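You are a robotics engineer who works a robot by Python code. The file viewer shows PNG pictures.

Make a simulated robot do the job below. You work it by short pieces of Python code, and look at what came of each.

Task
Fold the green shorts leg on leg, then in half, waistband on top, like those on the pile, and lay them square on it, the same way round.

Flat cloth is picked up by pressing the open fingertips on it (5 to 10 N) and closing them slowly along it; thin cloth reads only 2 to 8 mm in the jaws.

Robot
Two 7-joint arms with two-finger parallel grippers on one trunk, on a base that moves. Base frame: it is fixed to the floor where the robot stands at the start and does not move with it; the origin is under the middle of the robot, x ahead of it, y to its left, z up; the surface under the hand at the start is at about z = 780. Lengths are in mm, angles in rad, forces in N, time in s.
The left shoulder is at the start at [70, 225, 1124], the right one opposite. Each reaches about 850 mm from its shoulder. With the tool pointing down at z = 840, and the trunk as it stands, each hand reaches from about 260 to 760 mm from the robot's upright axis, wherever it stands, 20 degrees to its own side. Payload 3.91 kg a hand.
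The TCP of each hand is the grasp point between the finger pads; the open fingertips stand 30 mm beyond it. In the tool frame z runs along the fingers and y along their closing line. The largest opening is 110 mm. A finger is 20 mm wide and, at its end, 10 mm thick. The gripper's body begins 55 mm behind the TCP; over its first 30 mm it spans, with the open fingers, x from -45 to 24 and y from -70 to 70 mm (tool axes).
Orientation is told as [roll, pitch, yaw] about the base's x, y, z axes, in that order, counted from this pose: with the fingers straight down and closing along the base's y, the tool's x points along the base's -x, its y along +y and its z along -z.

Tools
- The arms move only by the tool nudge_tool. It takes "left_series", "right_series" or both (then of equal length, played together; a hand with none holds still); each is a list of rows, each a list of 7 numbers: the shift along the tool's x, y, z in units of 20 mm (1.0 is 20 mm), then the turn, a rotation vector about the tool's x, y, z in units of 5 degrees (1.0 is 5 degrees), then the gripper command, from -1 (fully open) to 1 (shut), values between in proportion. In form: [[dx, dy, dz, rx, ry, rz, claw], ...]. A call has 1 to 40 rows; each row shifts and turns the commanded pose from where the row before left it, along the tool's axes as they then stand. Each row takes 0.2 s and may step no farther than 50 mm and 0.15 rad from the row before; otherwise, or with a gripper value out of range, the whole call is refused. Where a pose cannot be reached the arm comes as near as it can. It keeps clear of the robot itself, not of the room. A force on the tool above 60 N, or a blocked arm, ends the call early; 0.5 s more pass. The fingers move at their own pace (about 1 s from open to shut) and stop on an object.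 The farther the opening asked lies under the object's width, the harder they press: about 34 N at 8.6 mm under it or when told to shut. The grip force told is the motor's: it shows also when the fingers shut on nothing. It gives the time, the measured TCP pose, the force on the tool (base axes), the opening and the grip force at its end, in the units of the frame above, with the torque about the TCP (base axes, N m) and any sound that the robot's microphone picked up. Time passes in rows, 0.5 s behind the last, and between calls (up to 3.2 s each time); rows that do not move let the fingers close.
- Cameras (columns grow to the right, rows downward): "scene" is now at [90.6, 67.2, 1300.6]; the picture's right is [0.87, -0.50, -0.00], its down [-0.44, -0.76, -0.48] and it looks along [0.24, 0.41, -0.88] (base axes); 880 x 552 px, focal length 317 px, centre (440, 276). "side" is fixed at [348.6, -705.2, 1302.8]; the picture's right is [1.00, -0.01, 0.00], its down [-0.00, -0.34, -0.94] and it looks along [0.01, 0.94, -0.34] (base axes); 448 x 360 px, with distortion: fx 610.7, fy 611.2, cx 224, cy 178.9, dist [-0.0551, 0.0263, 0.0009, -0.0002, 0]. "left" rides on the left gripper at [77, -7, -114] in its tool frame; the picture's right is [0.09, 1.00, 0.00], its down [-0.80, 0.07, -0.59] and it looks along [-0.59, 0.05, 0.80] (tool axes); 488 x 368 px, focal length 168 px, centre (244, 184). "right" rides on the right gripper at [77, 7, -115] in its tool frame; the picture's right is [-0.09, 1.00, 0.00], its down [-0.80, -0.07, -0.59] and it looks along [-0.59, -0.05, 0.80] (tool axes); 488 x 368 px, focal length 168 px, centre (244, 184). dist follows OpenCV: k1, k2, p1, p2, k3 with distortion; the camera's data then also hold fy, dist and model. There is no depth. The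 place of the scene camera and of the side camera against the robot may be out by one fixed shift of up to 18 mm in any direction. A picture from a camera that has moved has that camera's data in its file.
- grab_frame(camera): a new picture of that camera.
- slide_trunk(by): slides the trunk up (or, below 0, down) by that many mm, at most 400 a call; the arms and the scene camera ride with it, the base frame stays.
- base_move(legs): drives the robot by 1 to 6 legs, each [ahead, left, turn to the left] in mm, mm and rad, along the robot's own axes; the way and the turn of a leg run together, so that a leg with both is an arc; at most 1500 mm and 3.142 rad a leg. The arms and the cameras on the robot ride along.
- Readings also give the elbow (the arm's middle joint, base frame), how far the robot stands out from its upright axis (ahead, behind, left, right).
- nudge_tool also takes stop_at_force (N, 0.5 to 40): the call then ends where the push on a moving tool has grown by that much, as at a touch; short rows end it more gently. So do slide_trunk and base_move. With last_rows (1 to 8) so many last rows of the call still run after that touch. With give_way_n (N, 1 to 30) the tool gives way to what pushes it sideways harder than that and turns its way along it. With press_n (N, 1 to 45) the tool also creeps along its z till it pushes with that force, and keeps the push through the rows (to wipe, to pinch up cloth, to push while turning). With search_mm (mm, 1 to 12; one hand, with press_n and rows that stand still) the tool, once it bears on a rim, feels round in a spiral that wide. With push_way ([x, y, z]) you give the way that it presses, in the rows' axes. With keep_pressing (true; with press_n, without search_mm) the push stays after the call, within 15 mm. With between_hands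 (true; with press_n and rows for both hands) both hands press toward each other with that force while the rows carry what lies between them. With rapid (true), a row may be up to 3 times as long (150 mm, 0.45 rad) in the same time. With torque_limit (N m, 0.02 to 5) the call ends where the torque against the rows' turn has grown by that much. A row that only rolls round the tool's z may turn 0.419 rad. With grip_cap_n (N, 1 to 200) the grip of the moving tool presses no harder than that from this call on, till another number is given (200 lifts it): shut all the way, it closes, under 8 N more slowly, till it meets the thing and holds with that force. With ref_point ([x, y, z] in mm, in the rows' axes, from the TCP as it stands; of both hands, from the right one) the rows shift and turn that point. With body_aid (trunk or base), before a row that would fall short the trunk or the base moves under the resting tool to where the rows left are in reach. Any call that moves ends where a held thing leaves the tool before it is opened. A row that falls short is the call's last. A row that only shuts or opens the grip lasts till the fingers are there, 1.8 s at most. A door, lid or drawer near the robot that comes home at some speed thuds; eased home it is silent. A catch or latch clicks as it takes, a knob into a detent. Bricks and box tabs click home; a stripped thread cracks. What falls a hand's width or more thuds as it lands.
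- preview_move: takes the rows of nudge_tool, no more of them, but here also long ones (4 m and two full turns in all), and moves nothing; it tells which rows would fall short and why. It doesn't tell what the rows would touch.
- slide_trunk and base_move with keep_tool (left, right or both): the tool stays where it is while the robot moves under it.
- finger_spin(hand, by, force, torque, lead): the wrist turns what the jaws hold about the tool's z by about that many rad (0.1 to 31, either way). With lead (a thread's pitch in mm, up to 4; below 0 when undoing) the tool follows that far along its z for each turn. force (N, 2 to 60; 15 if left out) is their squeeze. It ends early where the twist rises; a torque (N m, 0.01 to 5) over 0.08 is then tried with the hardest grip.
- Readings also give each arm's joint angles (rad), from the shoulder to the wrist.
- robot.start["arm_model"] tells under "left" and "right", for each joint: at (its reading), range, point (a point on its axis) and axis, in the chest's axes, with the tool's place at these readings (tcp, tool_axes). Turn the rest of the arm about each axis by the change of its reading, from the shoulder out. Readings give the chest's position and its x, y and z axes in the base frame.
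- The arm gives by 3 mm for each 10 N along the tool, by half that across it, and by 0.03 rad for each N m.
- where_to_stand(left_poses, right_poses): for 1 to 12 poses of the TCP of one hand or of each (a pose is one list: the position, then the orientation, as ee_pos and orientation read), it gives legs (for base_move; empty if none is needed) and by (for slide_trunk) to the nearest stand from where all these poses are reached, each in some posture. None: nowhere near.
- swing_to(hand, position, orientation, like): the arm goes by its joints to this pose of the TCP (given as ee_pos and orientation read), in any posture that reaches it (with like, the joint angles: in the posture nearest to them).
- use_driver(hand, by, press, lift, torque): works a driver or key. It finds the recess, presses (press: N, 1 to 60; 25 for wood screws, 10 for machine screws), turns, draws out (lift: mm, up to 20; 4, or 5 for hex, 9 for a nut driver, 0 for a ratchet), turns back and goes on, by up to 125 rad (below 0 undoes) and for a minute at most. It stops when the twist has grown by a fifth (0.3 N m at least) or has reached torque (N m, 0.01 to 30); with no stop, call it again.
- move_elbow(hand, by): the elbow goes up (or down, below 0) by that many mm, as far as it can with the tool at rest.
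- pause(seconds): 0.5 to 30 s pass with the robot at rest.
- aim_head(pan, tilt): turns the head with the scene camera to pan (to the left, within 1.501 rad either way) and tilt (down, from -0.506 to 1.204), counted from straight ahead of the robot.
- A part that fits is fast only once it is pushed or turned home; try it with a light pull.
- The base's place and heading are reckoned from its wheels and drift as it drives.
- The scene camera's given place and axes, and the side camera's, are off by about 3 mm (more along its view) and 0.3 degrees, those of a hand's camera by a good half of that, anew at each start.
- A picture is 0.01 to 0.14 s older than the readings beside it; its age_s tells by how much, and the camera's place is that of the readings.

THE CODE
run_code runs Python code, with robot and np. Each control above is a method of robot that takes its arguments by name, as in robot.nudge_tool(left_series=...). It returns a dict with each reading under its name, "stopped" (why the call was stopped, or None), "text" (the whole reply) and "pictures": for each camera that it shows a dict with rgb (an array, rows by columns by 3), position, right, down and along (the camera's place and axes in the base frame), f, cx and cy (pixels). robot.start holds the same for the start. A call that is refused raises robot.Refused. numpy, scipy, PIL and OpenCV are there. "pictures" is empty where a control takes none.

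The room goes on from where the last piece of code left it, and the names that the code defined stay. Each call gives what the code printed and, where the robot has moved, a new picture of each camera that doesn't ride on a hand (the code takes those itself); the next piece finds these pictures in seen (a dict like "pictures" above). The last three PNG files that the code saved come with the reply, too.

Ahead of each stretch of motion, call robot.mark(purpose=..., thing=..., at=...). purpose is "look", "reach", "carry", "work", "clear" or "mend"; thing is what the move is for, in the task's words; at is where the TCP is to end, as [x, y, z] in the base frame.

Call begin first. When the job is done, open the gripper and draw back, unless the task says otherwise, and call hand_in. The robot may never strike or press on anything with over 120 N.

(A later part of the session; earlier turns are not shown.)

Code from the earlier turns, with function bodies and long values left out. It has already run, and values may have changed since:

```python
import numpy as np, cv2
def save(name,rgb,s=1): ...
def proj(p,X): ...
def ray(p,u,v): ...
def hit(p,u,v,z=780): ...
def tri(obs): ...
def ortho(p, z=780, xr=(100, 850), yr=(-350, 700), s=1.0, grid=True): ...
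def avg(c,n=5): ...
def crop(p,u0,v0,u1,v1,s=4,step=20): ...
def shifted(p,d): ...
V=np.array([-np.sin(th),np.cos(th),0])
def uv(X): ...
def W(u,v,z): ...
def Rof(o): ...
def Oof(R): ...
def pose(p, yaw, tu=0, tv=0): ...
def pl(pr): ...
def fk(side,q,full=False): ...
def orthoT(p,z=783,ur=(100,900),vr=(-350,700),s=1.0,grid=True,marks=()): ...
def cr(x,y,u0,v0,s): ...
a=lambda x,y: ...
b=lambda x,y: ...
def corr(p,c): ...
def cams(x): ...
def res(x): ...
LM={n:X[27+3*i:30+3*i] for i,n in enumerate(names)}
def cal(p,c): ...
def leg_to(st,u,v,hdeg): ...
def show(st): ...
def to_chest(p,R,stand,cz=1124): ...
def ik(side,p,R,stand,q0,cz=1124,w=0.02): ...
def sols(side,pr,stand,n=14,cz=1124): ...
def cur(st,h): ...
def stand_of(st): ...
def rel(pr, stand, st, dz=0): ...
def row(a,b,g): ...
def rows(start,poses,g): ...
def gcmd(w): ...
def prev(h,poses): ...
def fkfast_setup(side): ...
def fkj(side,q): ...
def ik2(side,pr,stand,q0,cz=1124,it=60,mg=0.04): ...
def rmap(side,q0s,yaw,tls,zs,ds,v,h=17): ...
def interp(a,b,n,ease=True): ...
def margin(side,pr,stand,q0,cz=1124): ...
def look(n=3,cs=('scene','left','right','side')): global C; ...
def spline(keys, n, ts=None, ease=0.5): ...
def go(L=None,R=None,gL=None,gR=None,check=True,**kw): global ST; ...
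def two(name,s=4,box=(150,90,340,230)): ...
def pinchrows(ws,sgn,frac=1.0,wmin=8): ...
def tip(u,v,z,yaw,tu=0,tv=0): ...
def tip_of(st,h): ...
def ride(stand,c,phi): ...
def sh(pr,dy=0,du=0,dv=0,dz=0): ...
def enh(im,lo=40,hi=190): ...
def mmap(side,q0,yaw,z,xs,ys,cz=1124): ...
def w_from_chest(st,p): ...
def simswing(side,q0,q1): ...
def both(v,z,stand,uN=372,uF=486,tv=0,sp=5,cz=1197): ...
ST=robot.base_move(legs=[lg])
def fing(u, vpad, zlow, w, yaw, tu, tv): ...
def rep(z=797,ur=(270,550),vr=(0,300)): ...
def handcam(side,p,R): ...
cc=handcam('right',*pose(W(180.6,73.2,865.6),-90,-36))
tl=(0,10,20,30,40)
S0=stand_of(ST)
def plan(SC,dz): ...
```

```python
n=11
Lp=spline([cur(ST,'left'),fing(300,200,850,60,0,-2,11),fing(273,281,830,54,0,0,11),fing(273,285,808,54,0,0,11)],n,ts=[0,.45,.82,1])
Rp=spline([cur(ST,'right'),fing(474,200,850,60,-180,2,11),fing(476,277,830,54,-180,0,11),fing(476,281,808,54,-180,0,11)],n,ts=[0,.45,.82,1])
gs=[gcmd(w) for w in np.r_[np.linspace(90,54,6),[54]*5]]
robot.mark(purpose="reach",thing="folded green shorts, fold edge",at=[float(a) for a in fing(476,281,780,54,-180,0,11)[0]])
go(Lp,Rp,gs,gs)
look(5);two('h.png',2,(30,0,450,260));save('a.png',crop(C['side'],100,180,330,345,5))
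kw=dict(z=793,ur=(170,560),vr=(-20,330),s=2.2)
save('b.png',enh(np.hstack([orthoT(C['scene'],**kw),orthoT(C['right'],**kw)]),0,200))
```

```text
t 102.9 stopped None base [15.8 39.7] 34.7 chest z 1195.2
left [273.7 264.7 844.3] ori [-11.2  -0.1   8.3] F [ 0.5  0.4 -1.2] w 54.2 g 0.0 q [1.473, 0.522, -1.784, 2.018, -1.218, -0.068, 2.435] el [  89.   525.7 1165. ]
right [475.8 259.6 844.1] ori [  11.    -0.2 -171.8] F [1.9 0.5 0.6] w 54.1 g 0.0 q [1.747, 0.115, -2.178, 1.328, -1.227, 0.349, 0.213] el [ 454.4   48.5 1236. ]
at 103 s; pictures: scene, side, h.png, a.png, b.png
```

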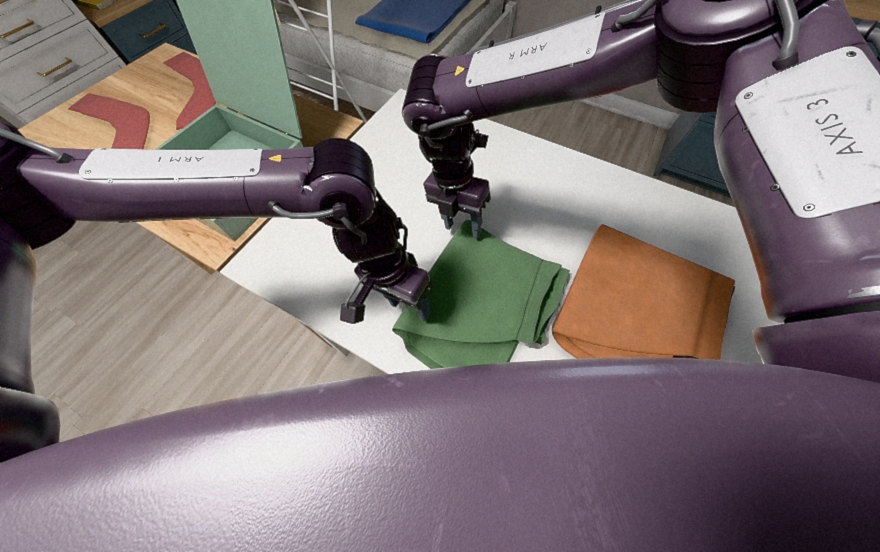

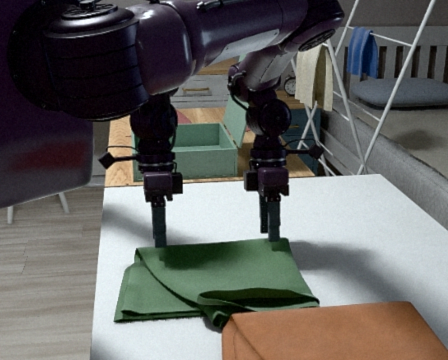

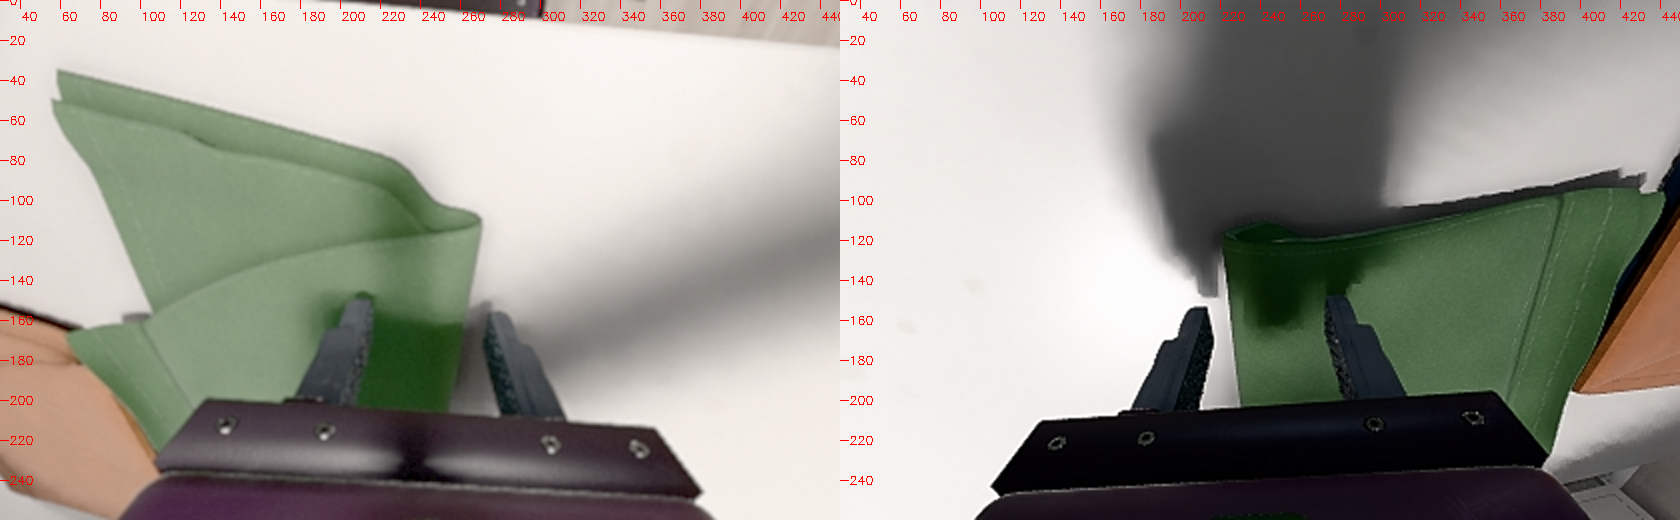

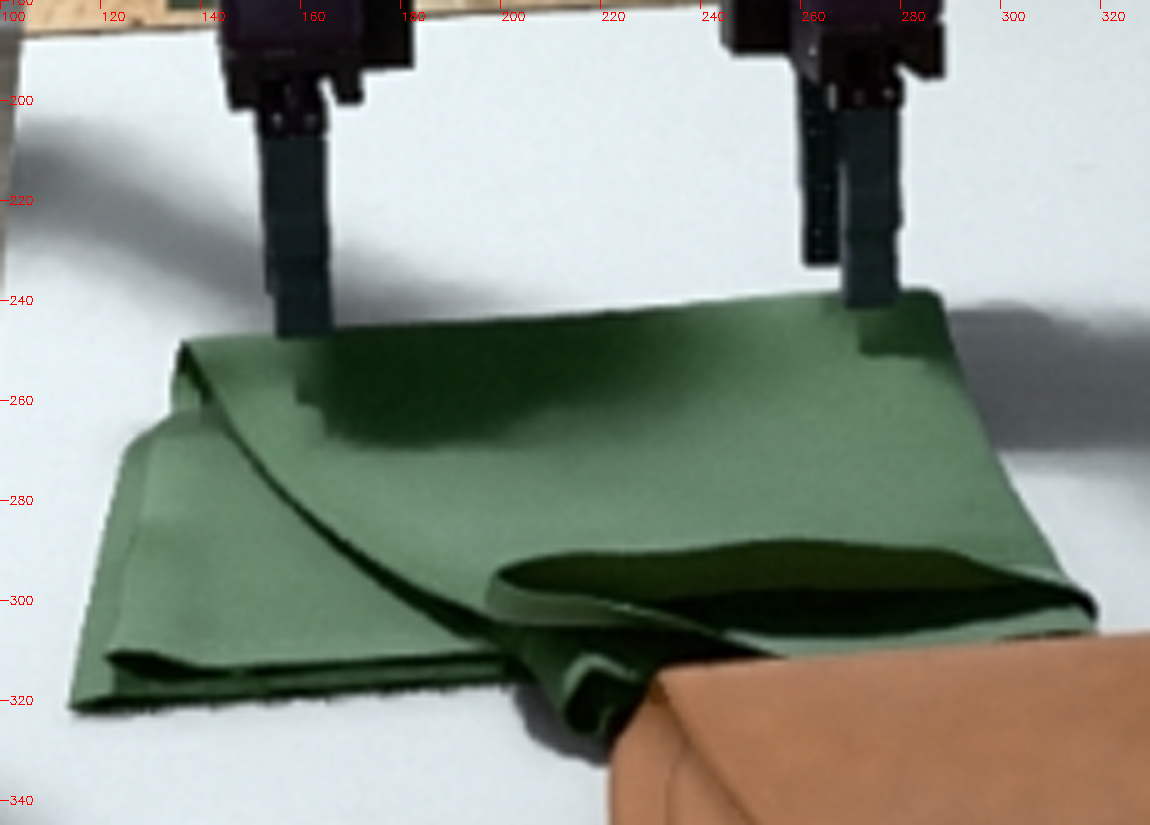

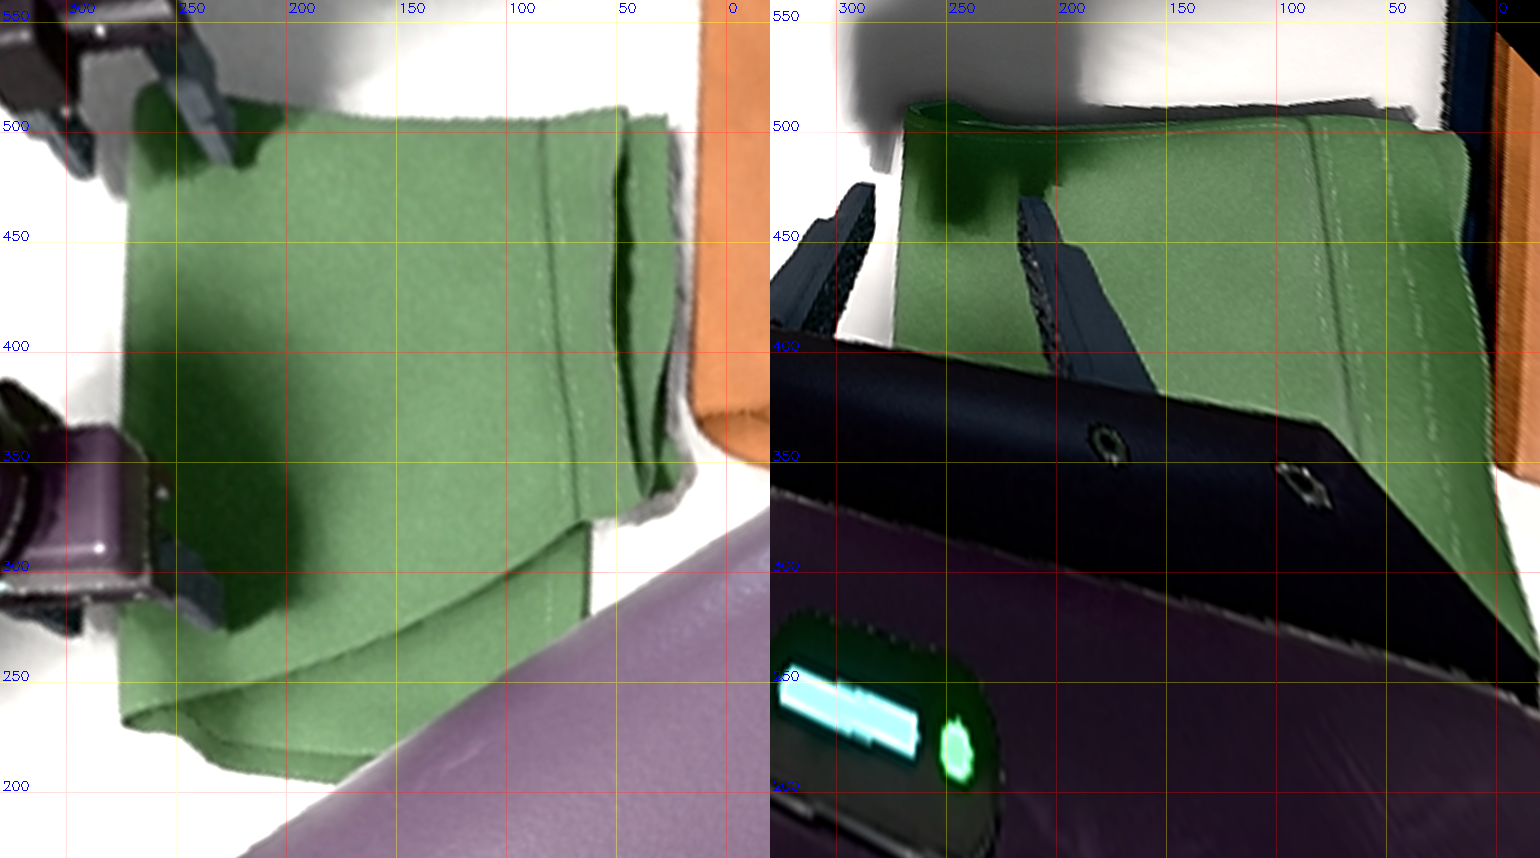

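```python
n=4;uL,uR=282,476
Lp=spline([cur(ST,'left'),fing(uL,283,798,54,0,0,10.5),fing(uL,279.5,785,54,0,0,10.5)],n,ts=[0,.5,1])
Rp=spline([cur(ST,'right'),fing(uR,279,798,54,-180,0,10.5),fing(uR,275,785,54,-180,0,10.5)],n,ts=[0,.5,1])
g=gcmd(54)
ST=robot.nudge_tool(left_series=rows(cur(ST,'left'),Lp,g),right_series=rows(cur(ST,'right'),Rp,g))
ST=robot.nudge_tool(left_series=[[0,0,0,0,0,0,g]]*4,right_series=[[0,0,0,0,0,0,g]]*4,press_n=7,keep_pressing=True);show(ST)
def pads(h):
    p,R=cur(ST,h);w=ST[h+'_gripper_width'];yv=R[:,1]*np.sign(R[:,1]@V);t=p+30*R[:,2]
    return uv(t-yv*w/2),uv(t+yv*w/2),uv(t+yv*(w/2+10))
print(pads('left'),pads('right'))
look();two('h.png',4)
```

```text
t 105.5 stopped None base [15.8 39.7] 34.7 chest z 1195.3
left [281.5 256.9 816.4] ori [-10.8   0.1   7.8] F [2.8 1.  1.8] w 54.1 g 0.0 q [1.421, 0.464, -1.817, 1.937, -1.183, -0.112, 2.396] el [ 101.7  515.8 1149. ]
right [476.2 253.6 816.6] ori [  10.7    0.2 -171.8] F [ 1.5 -1.1  5.3] w 53.9 g 0.2 q [1.693, 0.12, -2.199, 1.316, -1.187, 0.302, 0.215] el [ 456.3   48.2 1220. ]
(array([281.3, 224.7, 792. ]), array([281.5, 277.9, 781.9]), array([281.6, 287.7, 780. ])) (array([476.3, 221.6, 792.1]), array([476.3, 274.5, 782.1]), array([476.3, 284.4, 780.3]))
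at 105 s; pictures: scene, side, h.png
```

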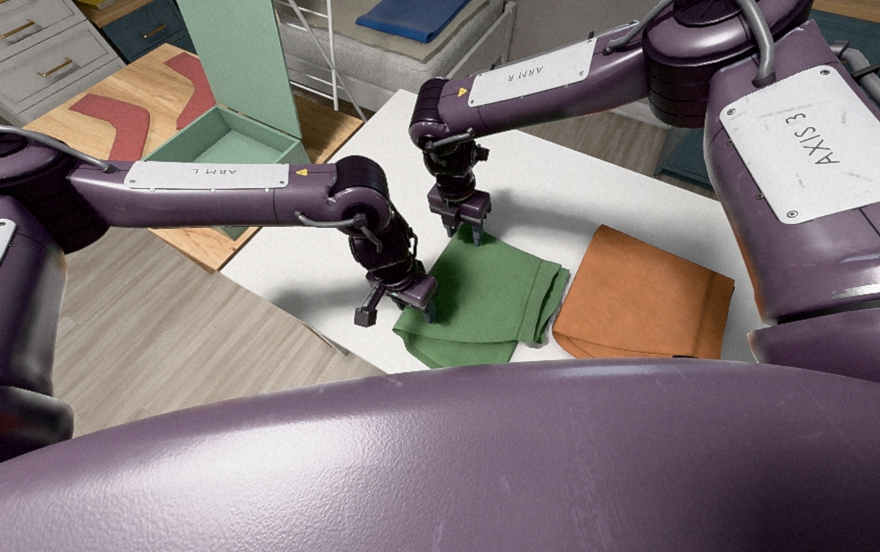

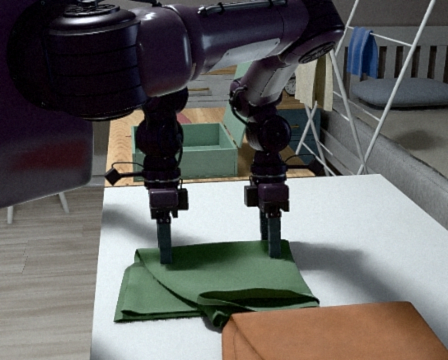

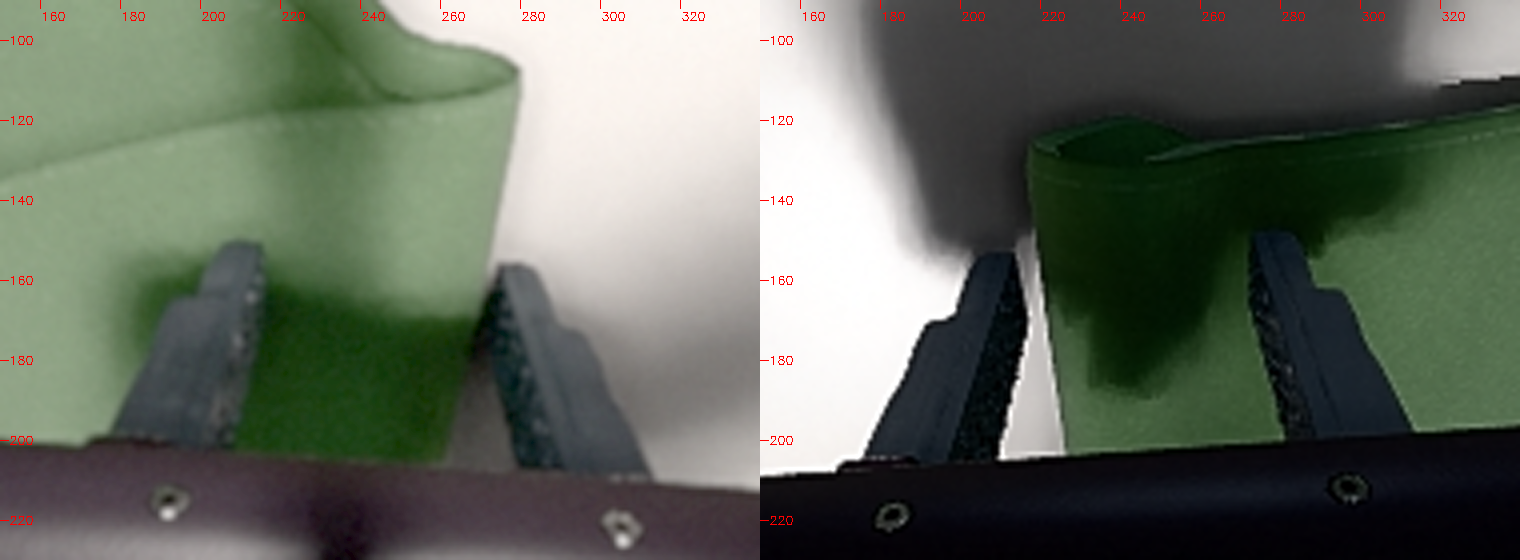

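```python
def inner(u,vp,z,w,yaw,tv):
    p,R=pose(np.zeros(3),yaw,0,tv);yv=R[:,1]*np.sign(R[:,1]@V);pad=30*R[:,2]-yv*w/2
    return W(u,vp,z)-pad,R
ws=[54,50,46,42,38,34,30,26,22,18,12,4,0,0,0]
we=[max(w,14) for w in ws];tvs=[min(17.5,np.degrees(np.arcsin(11.6/(w+10)))) for w in we];tvs[0]=10.7
a=pads('left')[0];b=pads('right')[0]
Lp=[inner(*a,w,0,t) for w,t in zip(we,tvs)];Rp=[inner(*b,w,-180,t) for w,t in zip(we,tvs)]
robot.mark(purpose="reach",thing="folded green shorts, pinch the fold",at=[float(x) for x in Rp[-1][0]])
go(Lp,Rp,[gcmd(w) for w in ws],[gcmd(w) for w in ws],press_n=6);print(pads('left'),pads('right'))
look();two('h.png',4);save('a.png',crop(C['side'],100,180,330,345,5))
```

```text
t 108.8 stopped None base [15.8 39.7] 34.6 chest z 1195.2
left [282.4 240.6 820.6] ori [-17.7   0.1   8.3] F [2.4 0.7 7.5] w 14.3 g 33.4 q [1.381, 0.504, -1.778, 1.936, -1.124, -0.047, 2.354] el [  89.4  521.6 1140. ]
right [475.6 237.  820.7] ori [  18.    -0.3 -172.1] F [-1.5 -0.3  6. ] w 16.0 g 33.3 q [1.688, 0.051, -2.238, 1.237, -1.292, 0.387, 0.169] el [ 445.6   64.9 1218. ]
(array([282.4, 224.7, 794.2]), array([282.4, 238.3, 789.8]), array([282.3, 247.8, 786.8])) (array([475.5, 220.2, 794.6]), array([475.5, 235.4, 789.7]), array([475.5, 244.9, 786.6]))
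at 109 s; pictures: scene, side, h.png, a.png
```

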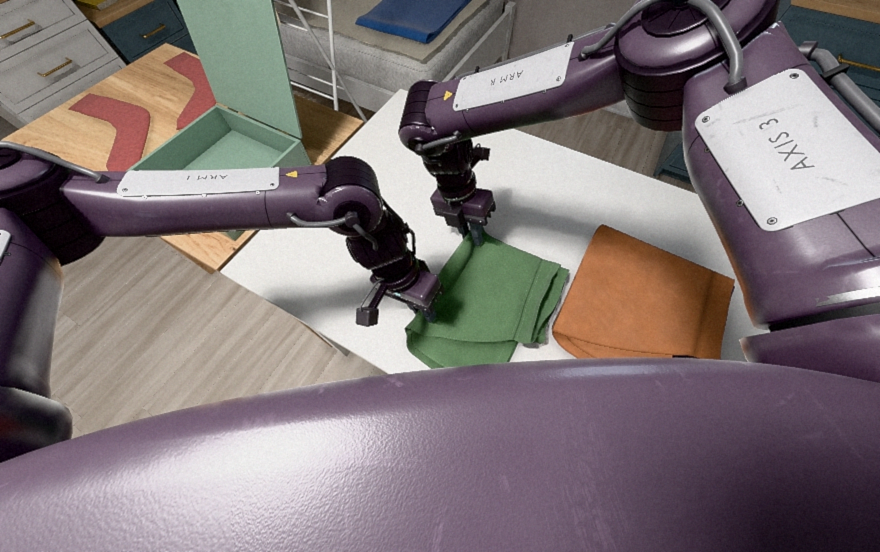

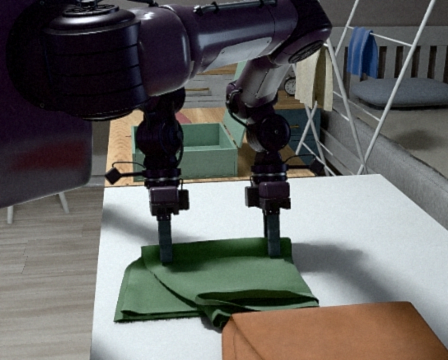

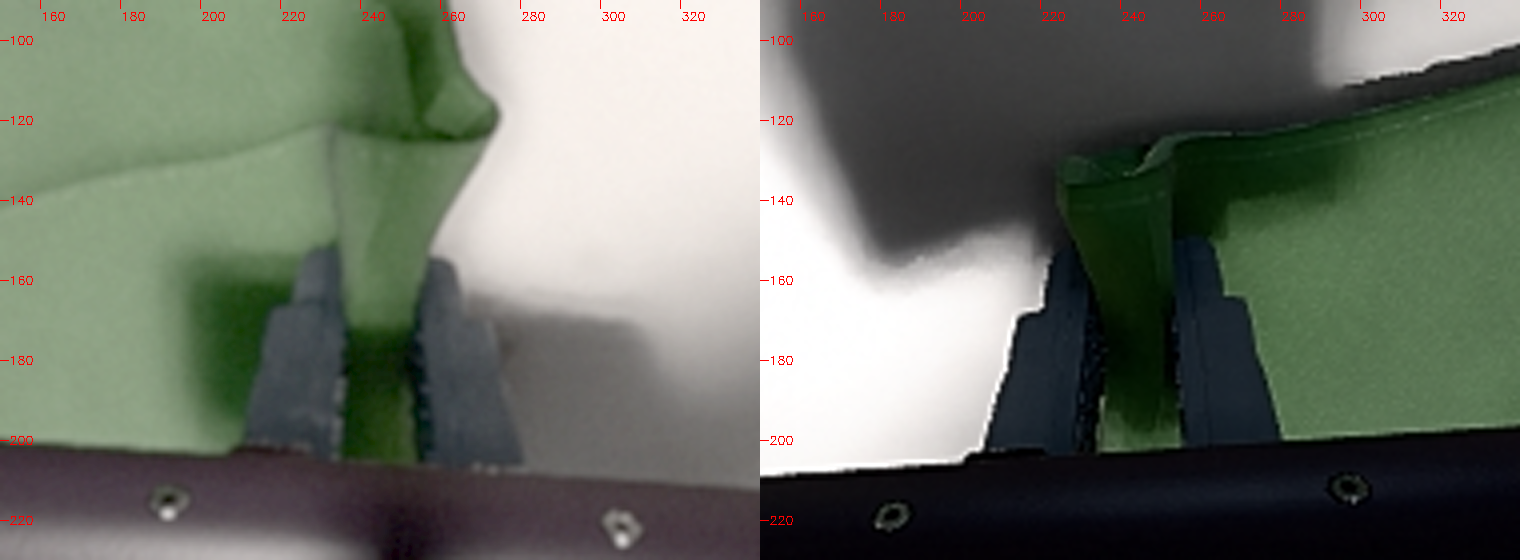

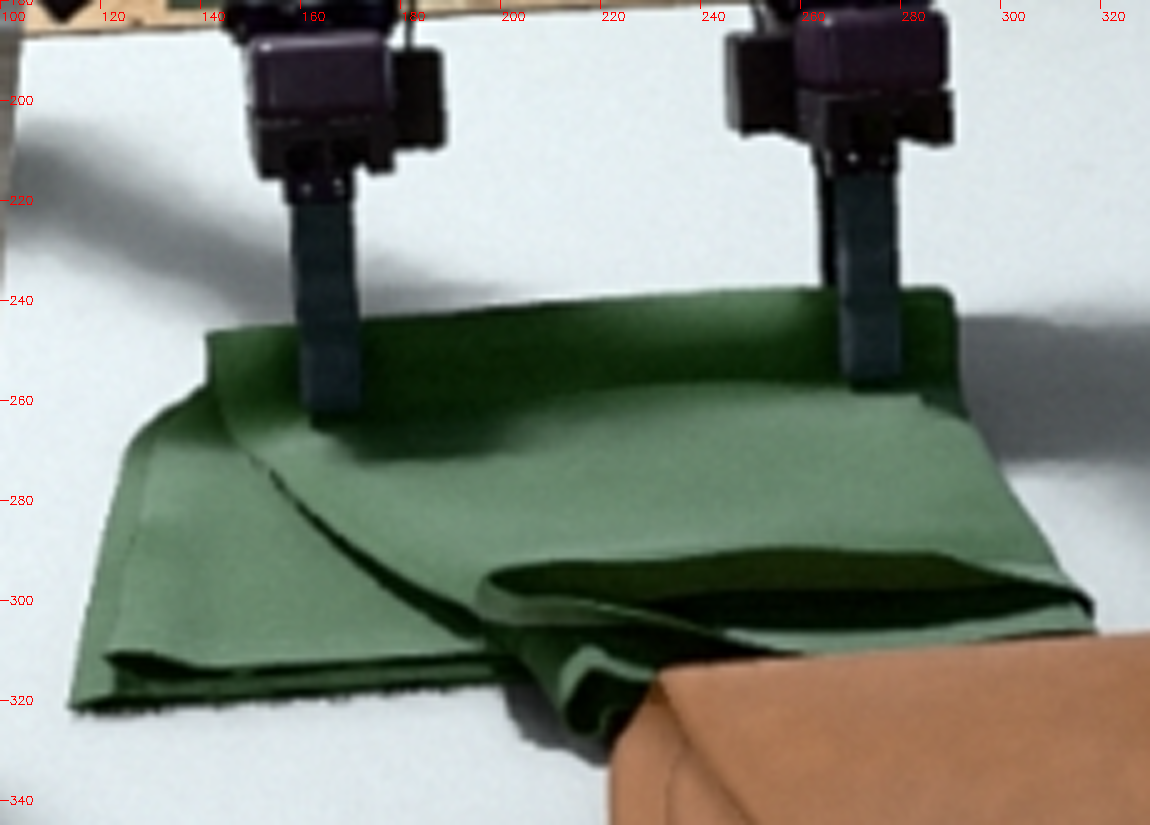

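```python
GL,GR=pads('left')[0],pads('right')[0]
n=11
Lp=spline([cur(ST,'left'),inner(GL[0],GL[1]-6,815,14,0,18),inner(GL[0]+8,GL[1]-65,950,14,0,23)],n,ts=[0,.2,1])
Rp=spline([cur(ST,'right'),inner(GR[0],GR[1]-6,815,16,-180,17.5),inner(GR[0]+8,GR[1]-65,950,16,-180,15)],n,ts=[0,.2,1])
robot.mark(purpose="carry",thing="folded green shorts, onto the pile",at=[float(x) for x in inner(608,-42,824,16,-180,15)[0]])
if go(Lp,Rp,1,1) and min(ST['left_gripper_width'],ST['right_gripper_width'])>8:
    ST=robot.slide_trunk(by=95);show(ST)
print(pads('left'),pads('right'))
look();two('h.png',2,(30,0,450,260));save('a.png',crop(C['side'],100,100,330,345,4))
```

```text
t 111.4 stopped None base [15.8 39.7] 34.7 chest z 1198.1
left [289.8 176.4 972.3] ori [-22.2   0.    8.2] F [ 2.9  0.7 -1.2] w 13.4 g 30.7 q [1.634, 0.41, -1.552, 2.096, -1.229, 0.241, 2.709] el [ 117.8  508.5 1216. ]
right [483.7 168.6 973.5] ori [  14.5    0.  -171.9] F [-0.6 -0.4 -1.1] w 15.0 g 29.1 q [2.157, 0.344, -2.253, 1.74, -1.3, 0.538, 0.236] el [ 451.3  -37.  1347. ]
t 113.2 stopped None base [15.8 39.7] 34.7 chest z 1292.6
left [ 290.4  176.9 1065.5] ori [-22.2   0.1   8.3] F [ 3.9  2.4 -1.9] w 13.4 g 30.7 q [1.63, 0.41, -1.555, 2.098, -1.227, 0.237, 2.709] el [ 117.8  508.5 1310. ]
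right [ 484.4  169.1 1067.4] ori [  14.5    0.  -171.8] F [-0.8 -0.2 -1.3] w 15.0 g 29.7 q [2.155, 0.346, -2.251, 1.742, -1.302, 0.536, 0.236] el [ 451.3  -37.  1441. ]
(array([ 290.4,  159.4, 1040.2]), array([ 290.4,  171.8, 1035.2]), array([ 290.3,  181.1, 1031.4])) (array([ 484.4,  154.4, 1040.2]), array([ 484.4,  168.9, 1036.5]), array([ 484.3,  178.6, 1034. ]))
at 116 s; pictures: scene, side, h.png, a.png
```

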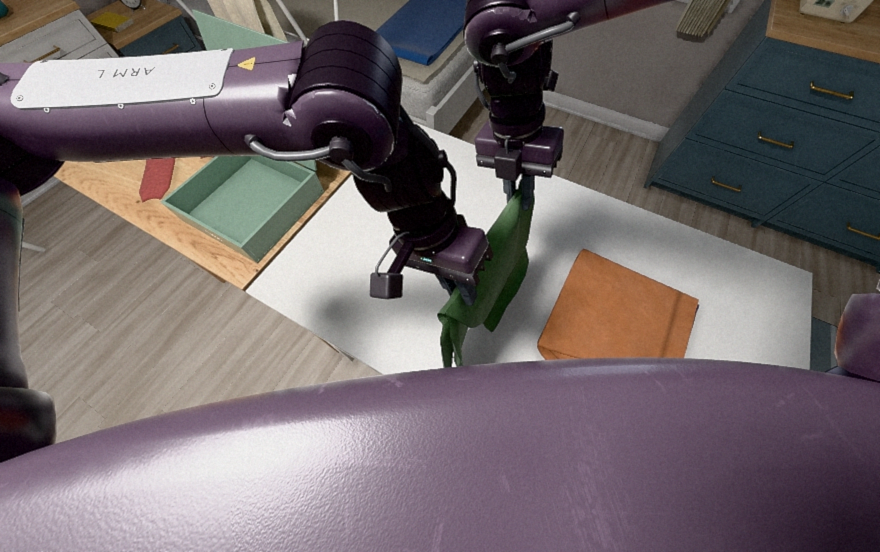

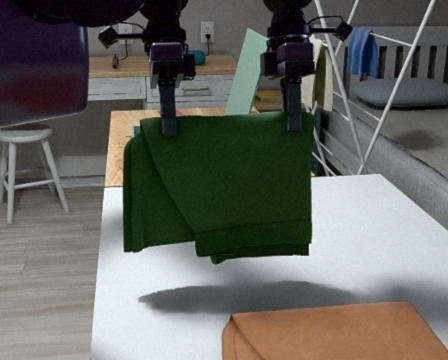

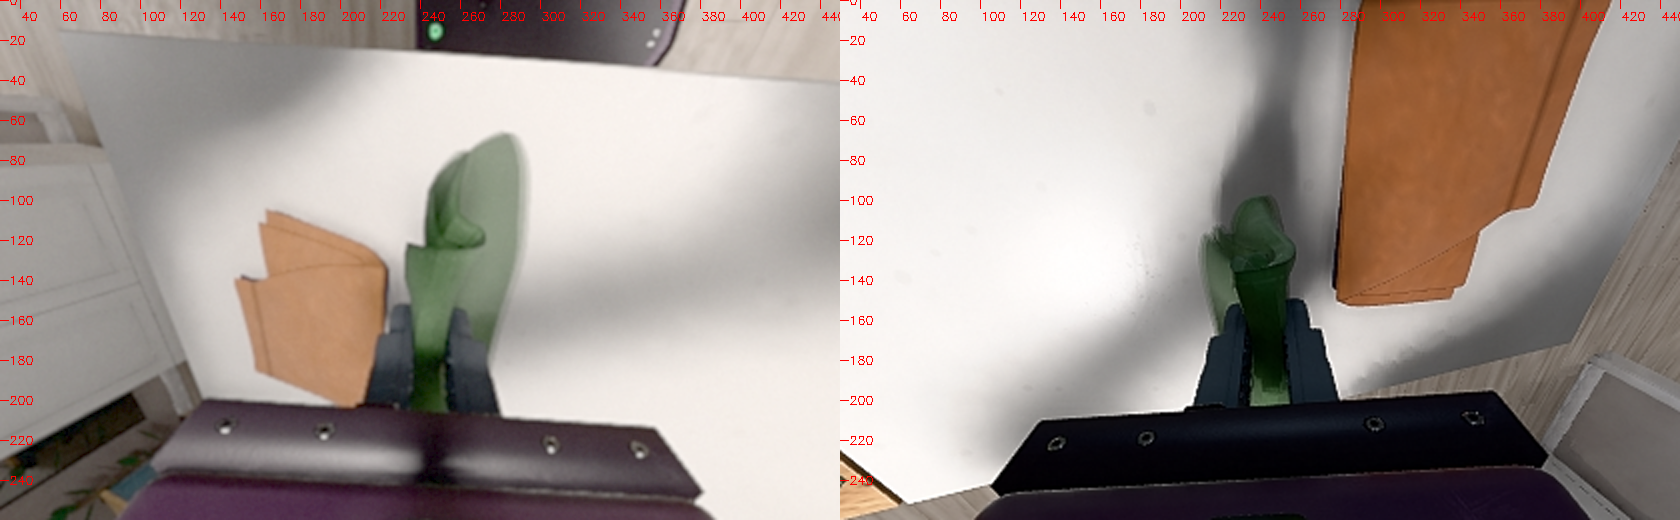

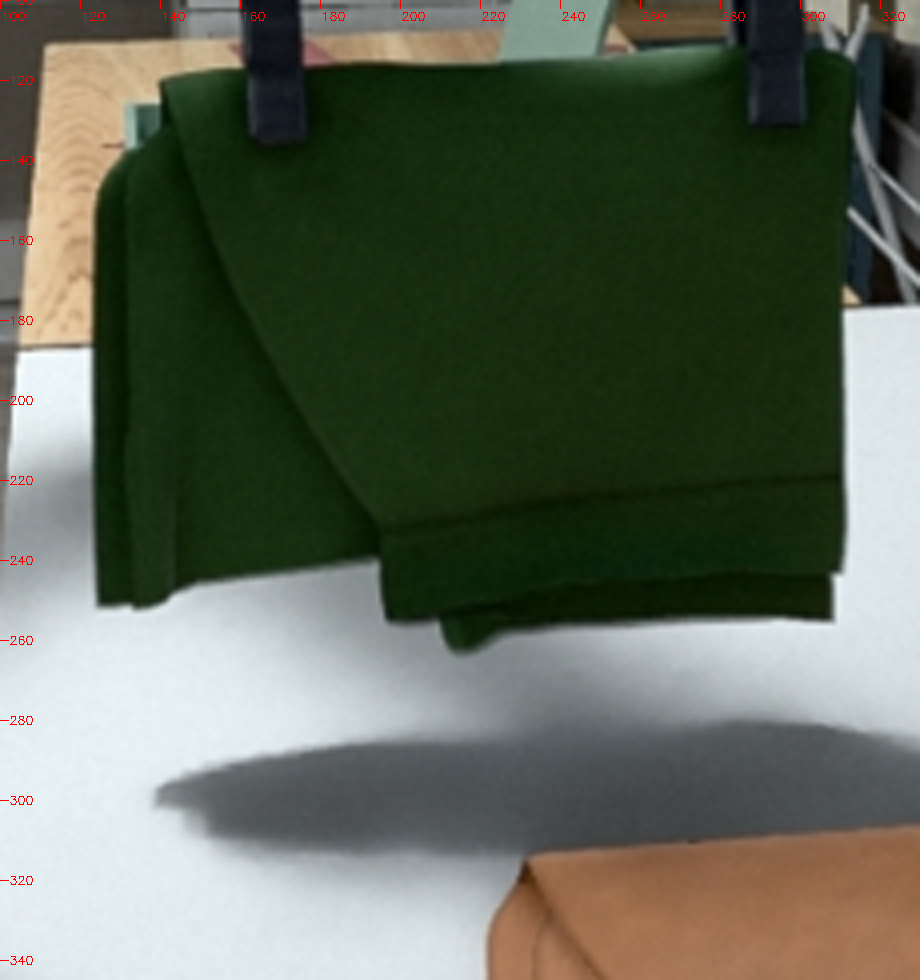

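```python
sdc=C['side']
def atv(p,a,b,v):
    d=ray(p,a,b);o=p['position'];return uv(o+d*(v-o@V)/(d@V))
print('bottom',atv(sdc,215,263,160),atv(sdc,307,255,160),atv(sdc,125,251,165))
lg=leg_to(ST,55,-156,30);print(lg)
ST=robot.base_move(legs=[lg]);show(ST);print(ST['text'][-100:]);print(pads('left'),pads('right'))
look(1)
PM=[tuple(uv(LM[n])[:2]) for n in('pile_foldfar','pile_foldnear','pile_waistnear','pile_waistfar','pile_cross','pile_hem1','pile_hem2')]
kw=dict(z=807,ur=(290,700),vr=(-300,60),s=2.0,marks=PM)
save('b.png',np.hstack([orthoT(C['scene'],**kw),orthoT(C['left'],**kw)]));save('c.png',orthoT(C['right'],**kw))
```

```text
bottom [364.9 160.  818.6] [523.4 160.  821.8] [217.7 165.  848.7]
[-71.64063413625878, -186.29788472666579, -0.08202955499016051]
t 117.9 stopped None base [  50.6 -152.8] 29.7 chest z 1292.7
left [ 336.3  -40.4 1066.8] ori [-22.3  -0.2   3. ] F [ 3.1  2.5 -1. ] w 13.4 g 30.4 q [1.632, 0.412, -1.552, 2.1, -1.227, 0.239, 2.704] el [ 192.2  307.  1310. ]
right [ 529.   -64.4 1068.8] ori [ 1.430e+01  1.000e-01 -1.767e+02] F [-0.4 -0.7 -1.5] w 15.0 g 29.2 q [2.159, 0.347, -2.251, 1.744, -1.302, 0.536, 0.236] el [ 478.3 -266.  1442. ]
94, 0.6139, -0.0039], [-0.6139, 0.7894, 0.0017], [0.0041, 0.001, 1.0]]
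head pan, tilt: [-0.099, 1.1]
(array([ 334.8,  -57.9, 1041.6]), array([ 335.9,  -45.5, 1036.5]), array([ 336.7,  -36.3, 1032.7])) (array([ 527.8,  -79. , 1041.6]), array([ 529.1,  -64.5, 1037.9]), array([ 529.9,  -54.9, 1035.4]))
at 119 s; pictures: scene, side, b.png, c.png
```

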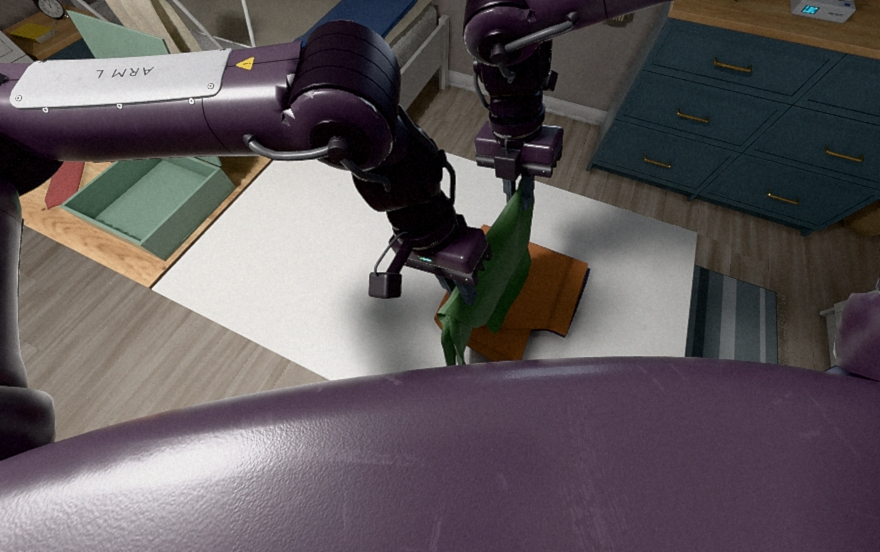

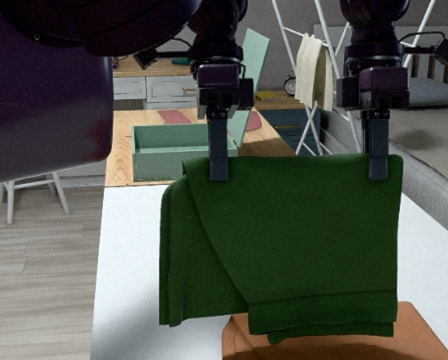

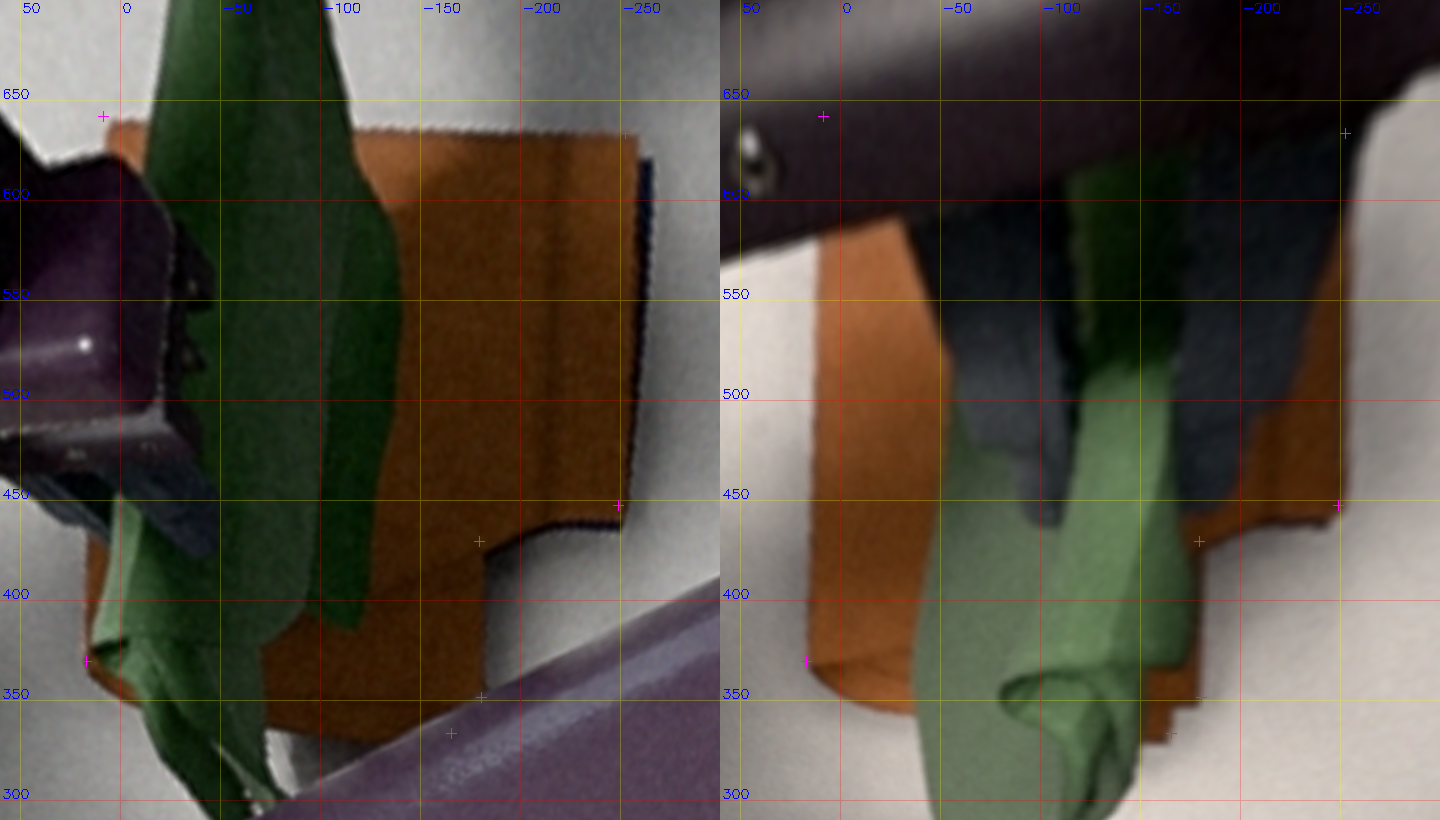

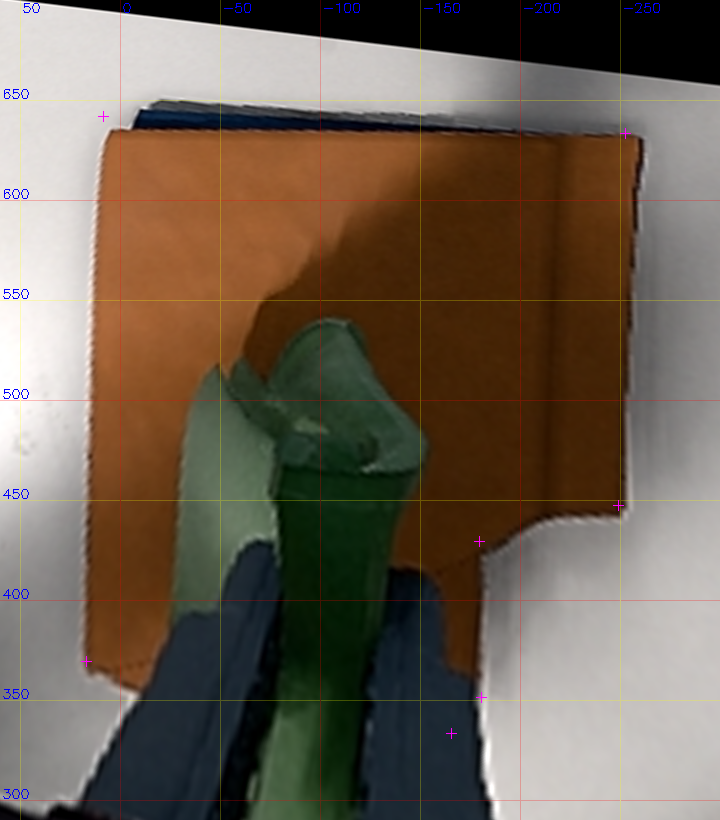

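```python
TL=np.array([411.4,-36.8]);TR=np.array([604.0,-44.3])
def both_at(dv,z,tL,tR,du=0):
    return inner(TL[0]+du,TL[1]+dv,z,13.5,-0.9,tL),inner(TR[0]+du,TR[1]+dv,z,15,-180.9,tR)
n=18
a,b=both_at(-205,1050,27,11,-3)
m1,m2=both_at(-60,1054,24,13,-45)
Lp=spline([cur(ST,'left'),a],n,ease=1.0);Rp=spline([cur(ST,'right'),b],n,ease=1.0)
lift=[np.array([0,0,6*np.sin(np.pi*min(1,(i+1)/n))**0.7]) for i in range(n)]
Lp=[(p+d,R) for (p,R),d in zip(Lp,lift)];Rp=[(p+d,R) for (p,R),d in zip(Rp,lift)]
go(Lp,Rp,1,1);print(pads('left'),pads('right'))
look(1);two('h.png',2,(30,0,450,260))
kw=dict(z=830,ur=(290,700),vr=(-340,60),s=1.9,marks=PM)
save('b.png',np.hstack([orthoT(C['scene'],**kw),orthoT(C['left'],**kw)]))
```

```text
t 125.4 stopped None base [  50.7 -152.8] 29.7 chest z 1293.0
left [ 406.6 -220.4 1073.9] ori [-26.9  -0.3   7.1] F [5.  1.  0.8] w 13.4 g 29.8 q [1.607, -0.171, -1.538, 1.62, -1.141, 0.168, 2.869] el [ 286.7  162.2 1305. ]
right [ 599.9 -234.2 1078.6] ori [  11.1    0.3 -172.9] F [-1.6  0.9 -0.1] w 15.0 g 29.7 q [2.416, 0.829, -2.552, 1.899, -1.328, 0.367, -0.218] el [ 460.3 -421.1 1440. ]
(array([ 406.4, -239.9, 1050.2]), array([ 406.6, -228. , 1044.1]), array([ 406.8, -219.1, 1039.6])) (array([ 599.8, -247.3, 1050.6]), array([ 600.1, -232.6, 1047.7]), array([ 600.3, -222.8, 1045.8]))
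at 126 s; pictures: scene, side, h.png, b.png
```

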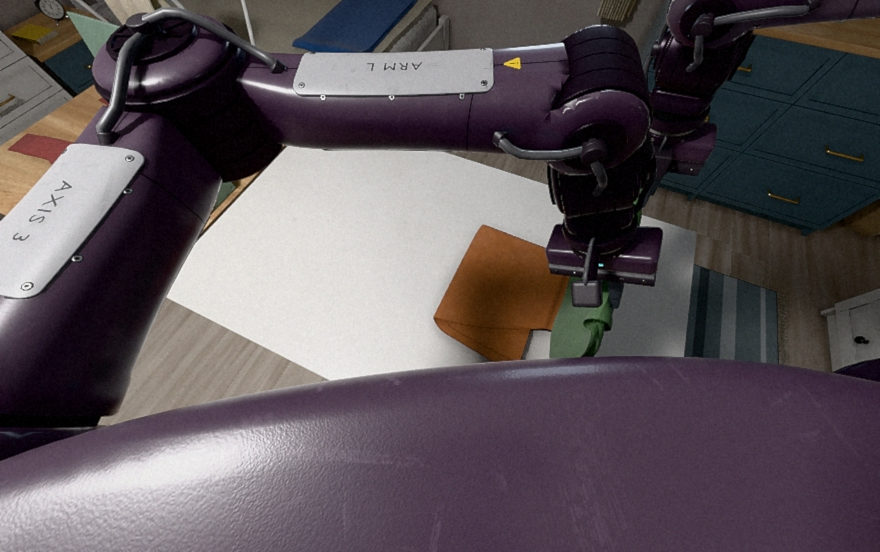

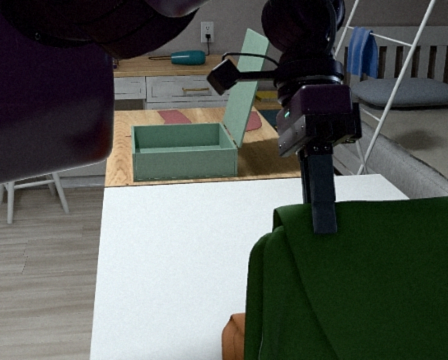

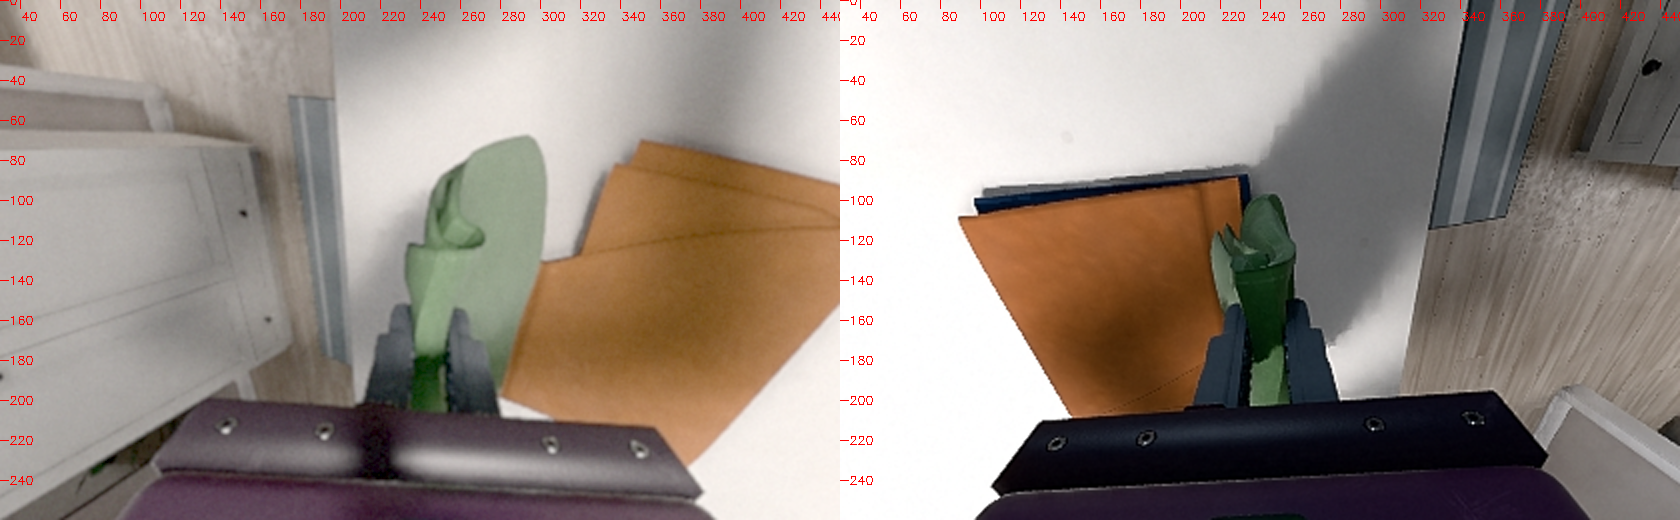

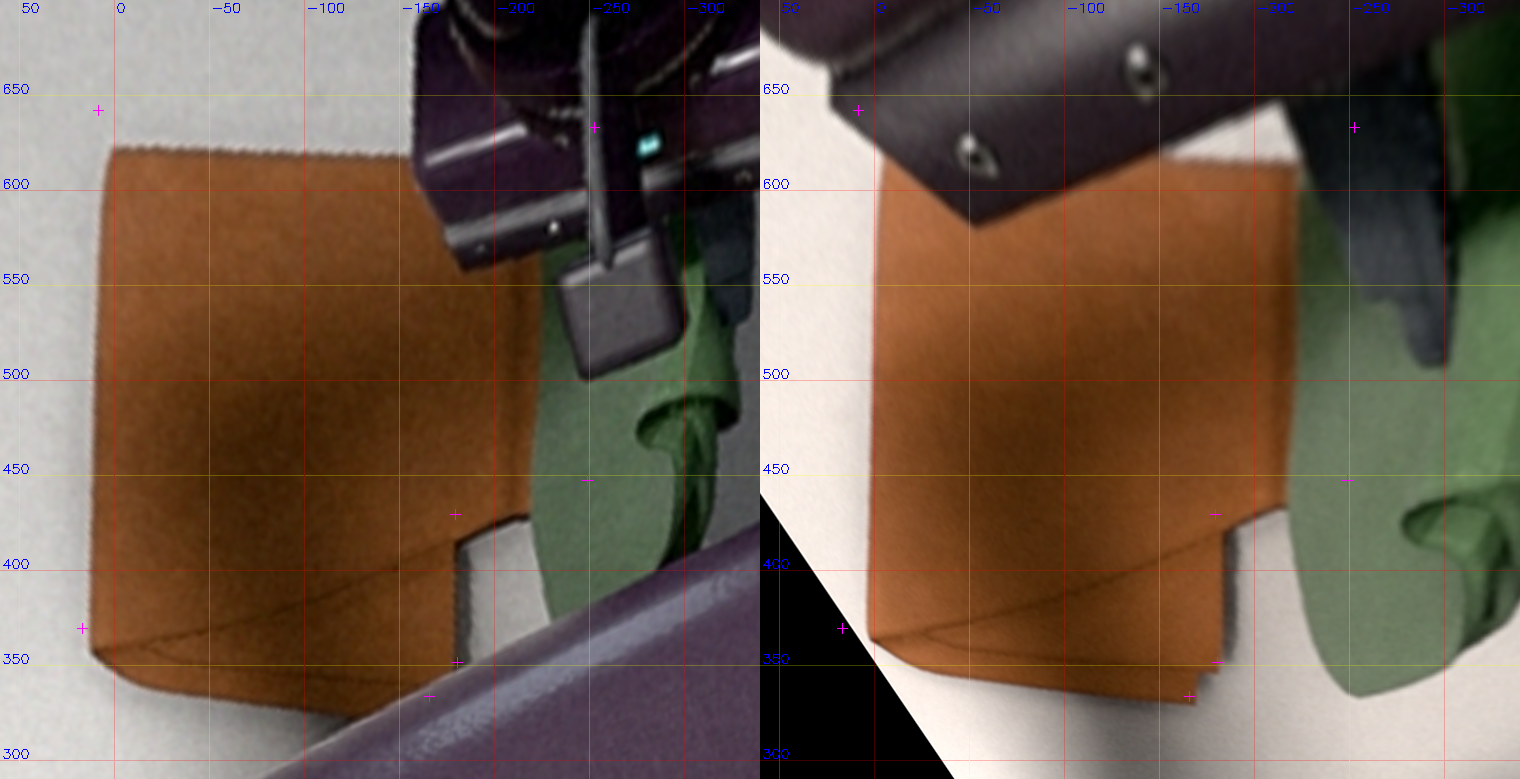

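```python
keys=[(-208,1031,27,11),(-196,1016,27,11),(-165,992,26,11),(-130,966,25,12),(-80,916,23,13),(-30,861,20,14),(0,829,18,15)]
KL=[cur(ST,'left')];KR=[cur(ST,'right')]
for dv,z,a,b in keys:
    l,r_=both_at(dv,z,a,b,du=3.0*dv/205);KL.append(l);KR.append(r_)
n=22
go(spline(KL,n,ease=0.5),spline(KR,n,ease=0.5),1,1);print(pads('left'),pads('right'))
look(3);two('h.png',2,(30,0,450,260))
kw=dict(z=818,ur=(290,700),vr=(-300,60),s=2.0,marks=PM)
save('b.png',np.hstack([orthoT(C['scene'],**kw),orthoT(C['right'],**kw)]))
```

```text
t 130.4 stopped None base [  50.7 -152.8] 29.7 chest z 1293.4
left [411.  -21.5 856.4] ori [-18.8  -0.7   7.3] F [ 2.9 -3.9  5.4] w 13.8 g 30.6 q [1.382, 0.183, -1.963, 1.552, -0.89, 0.035, 2.384] el [ 233.2  254.7 1230. ]
right [603.3 -28.1 858.5] ori [  15.     0.2 -172.6] F [ 1.3 -1.7  5.7] w 15.5 g 31.3 q [1.539, 0.122, -2.292, 1.007, -1.185, 0.309, -0.112] el [ 492.2 -182.2 1271. ]
(array([411. , -37.7, 830.2]), array([411.3, -24.7, 825.8]), array([411.5, -15.2, 822.6])) (array([603.2, -43.3, 831.5]), array([603.4, -28.4, 827.5]), array([603.5, -18.7, 824.9]))
at 130 s; pictures: scene, side, h.png, b.png
```

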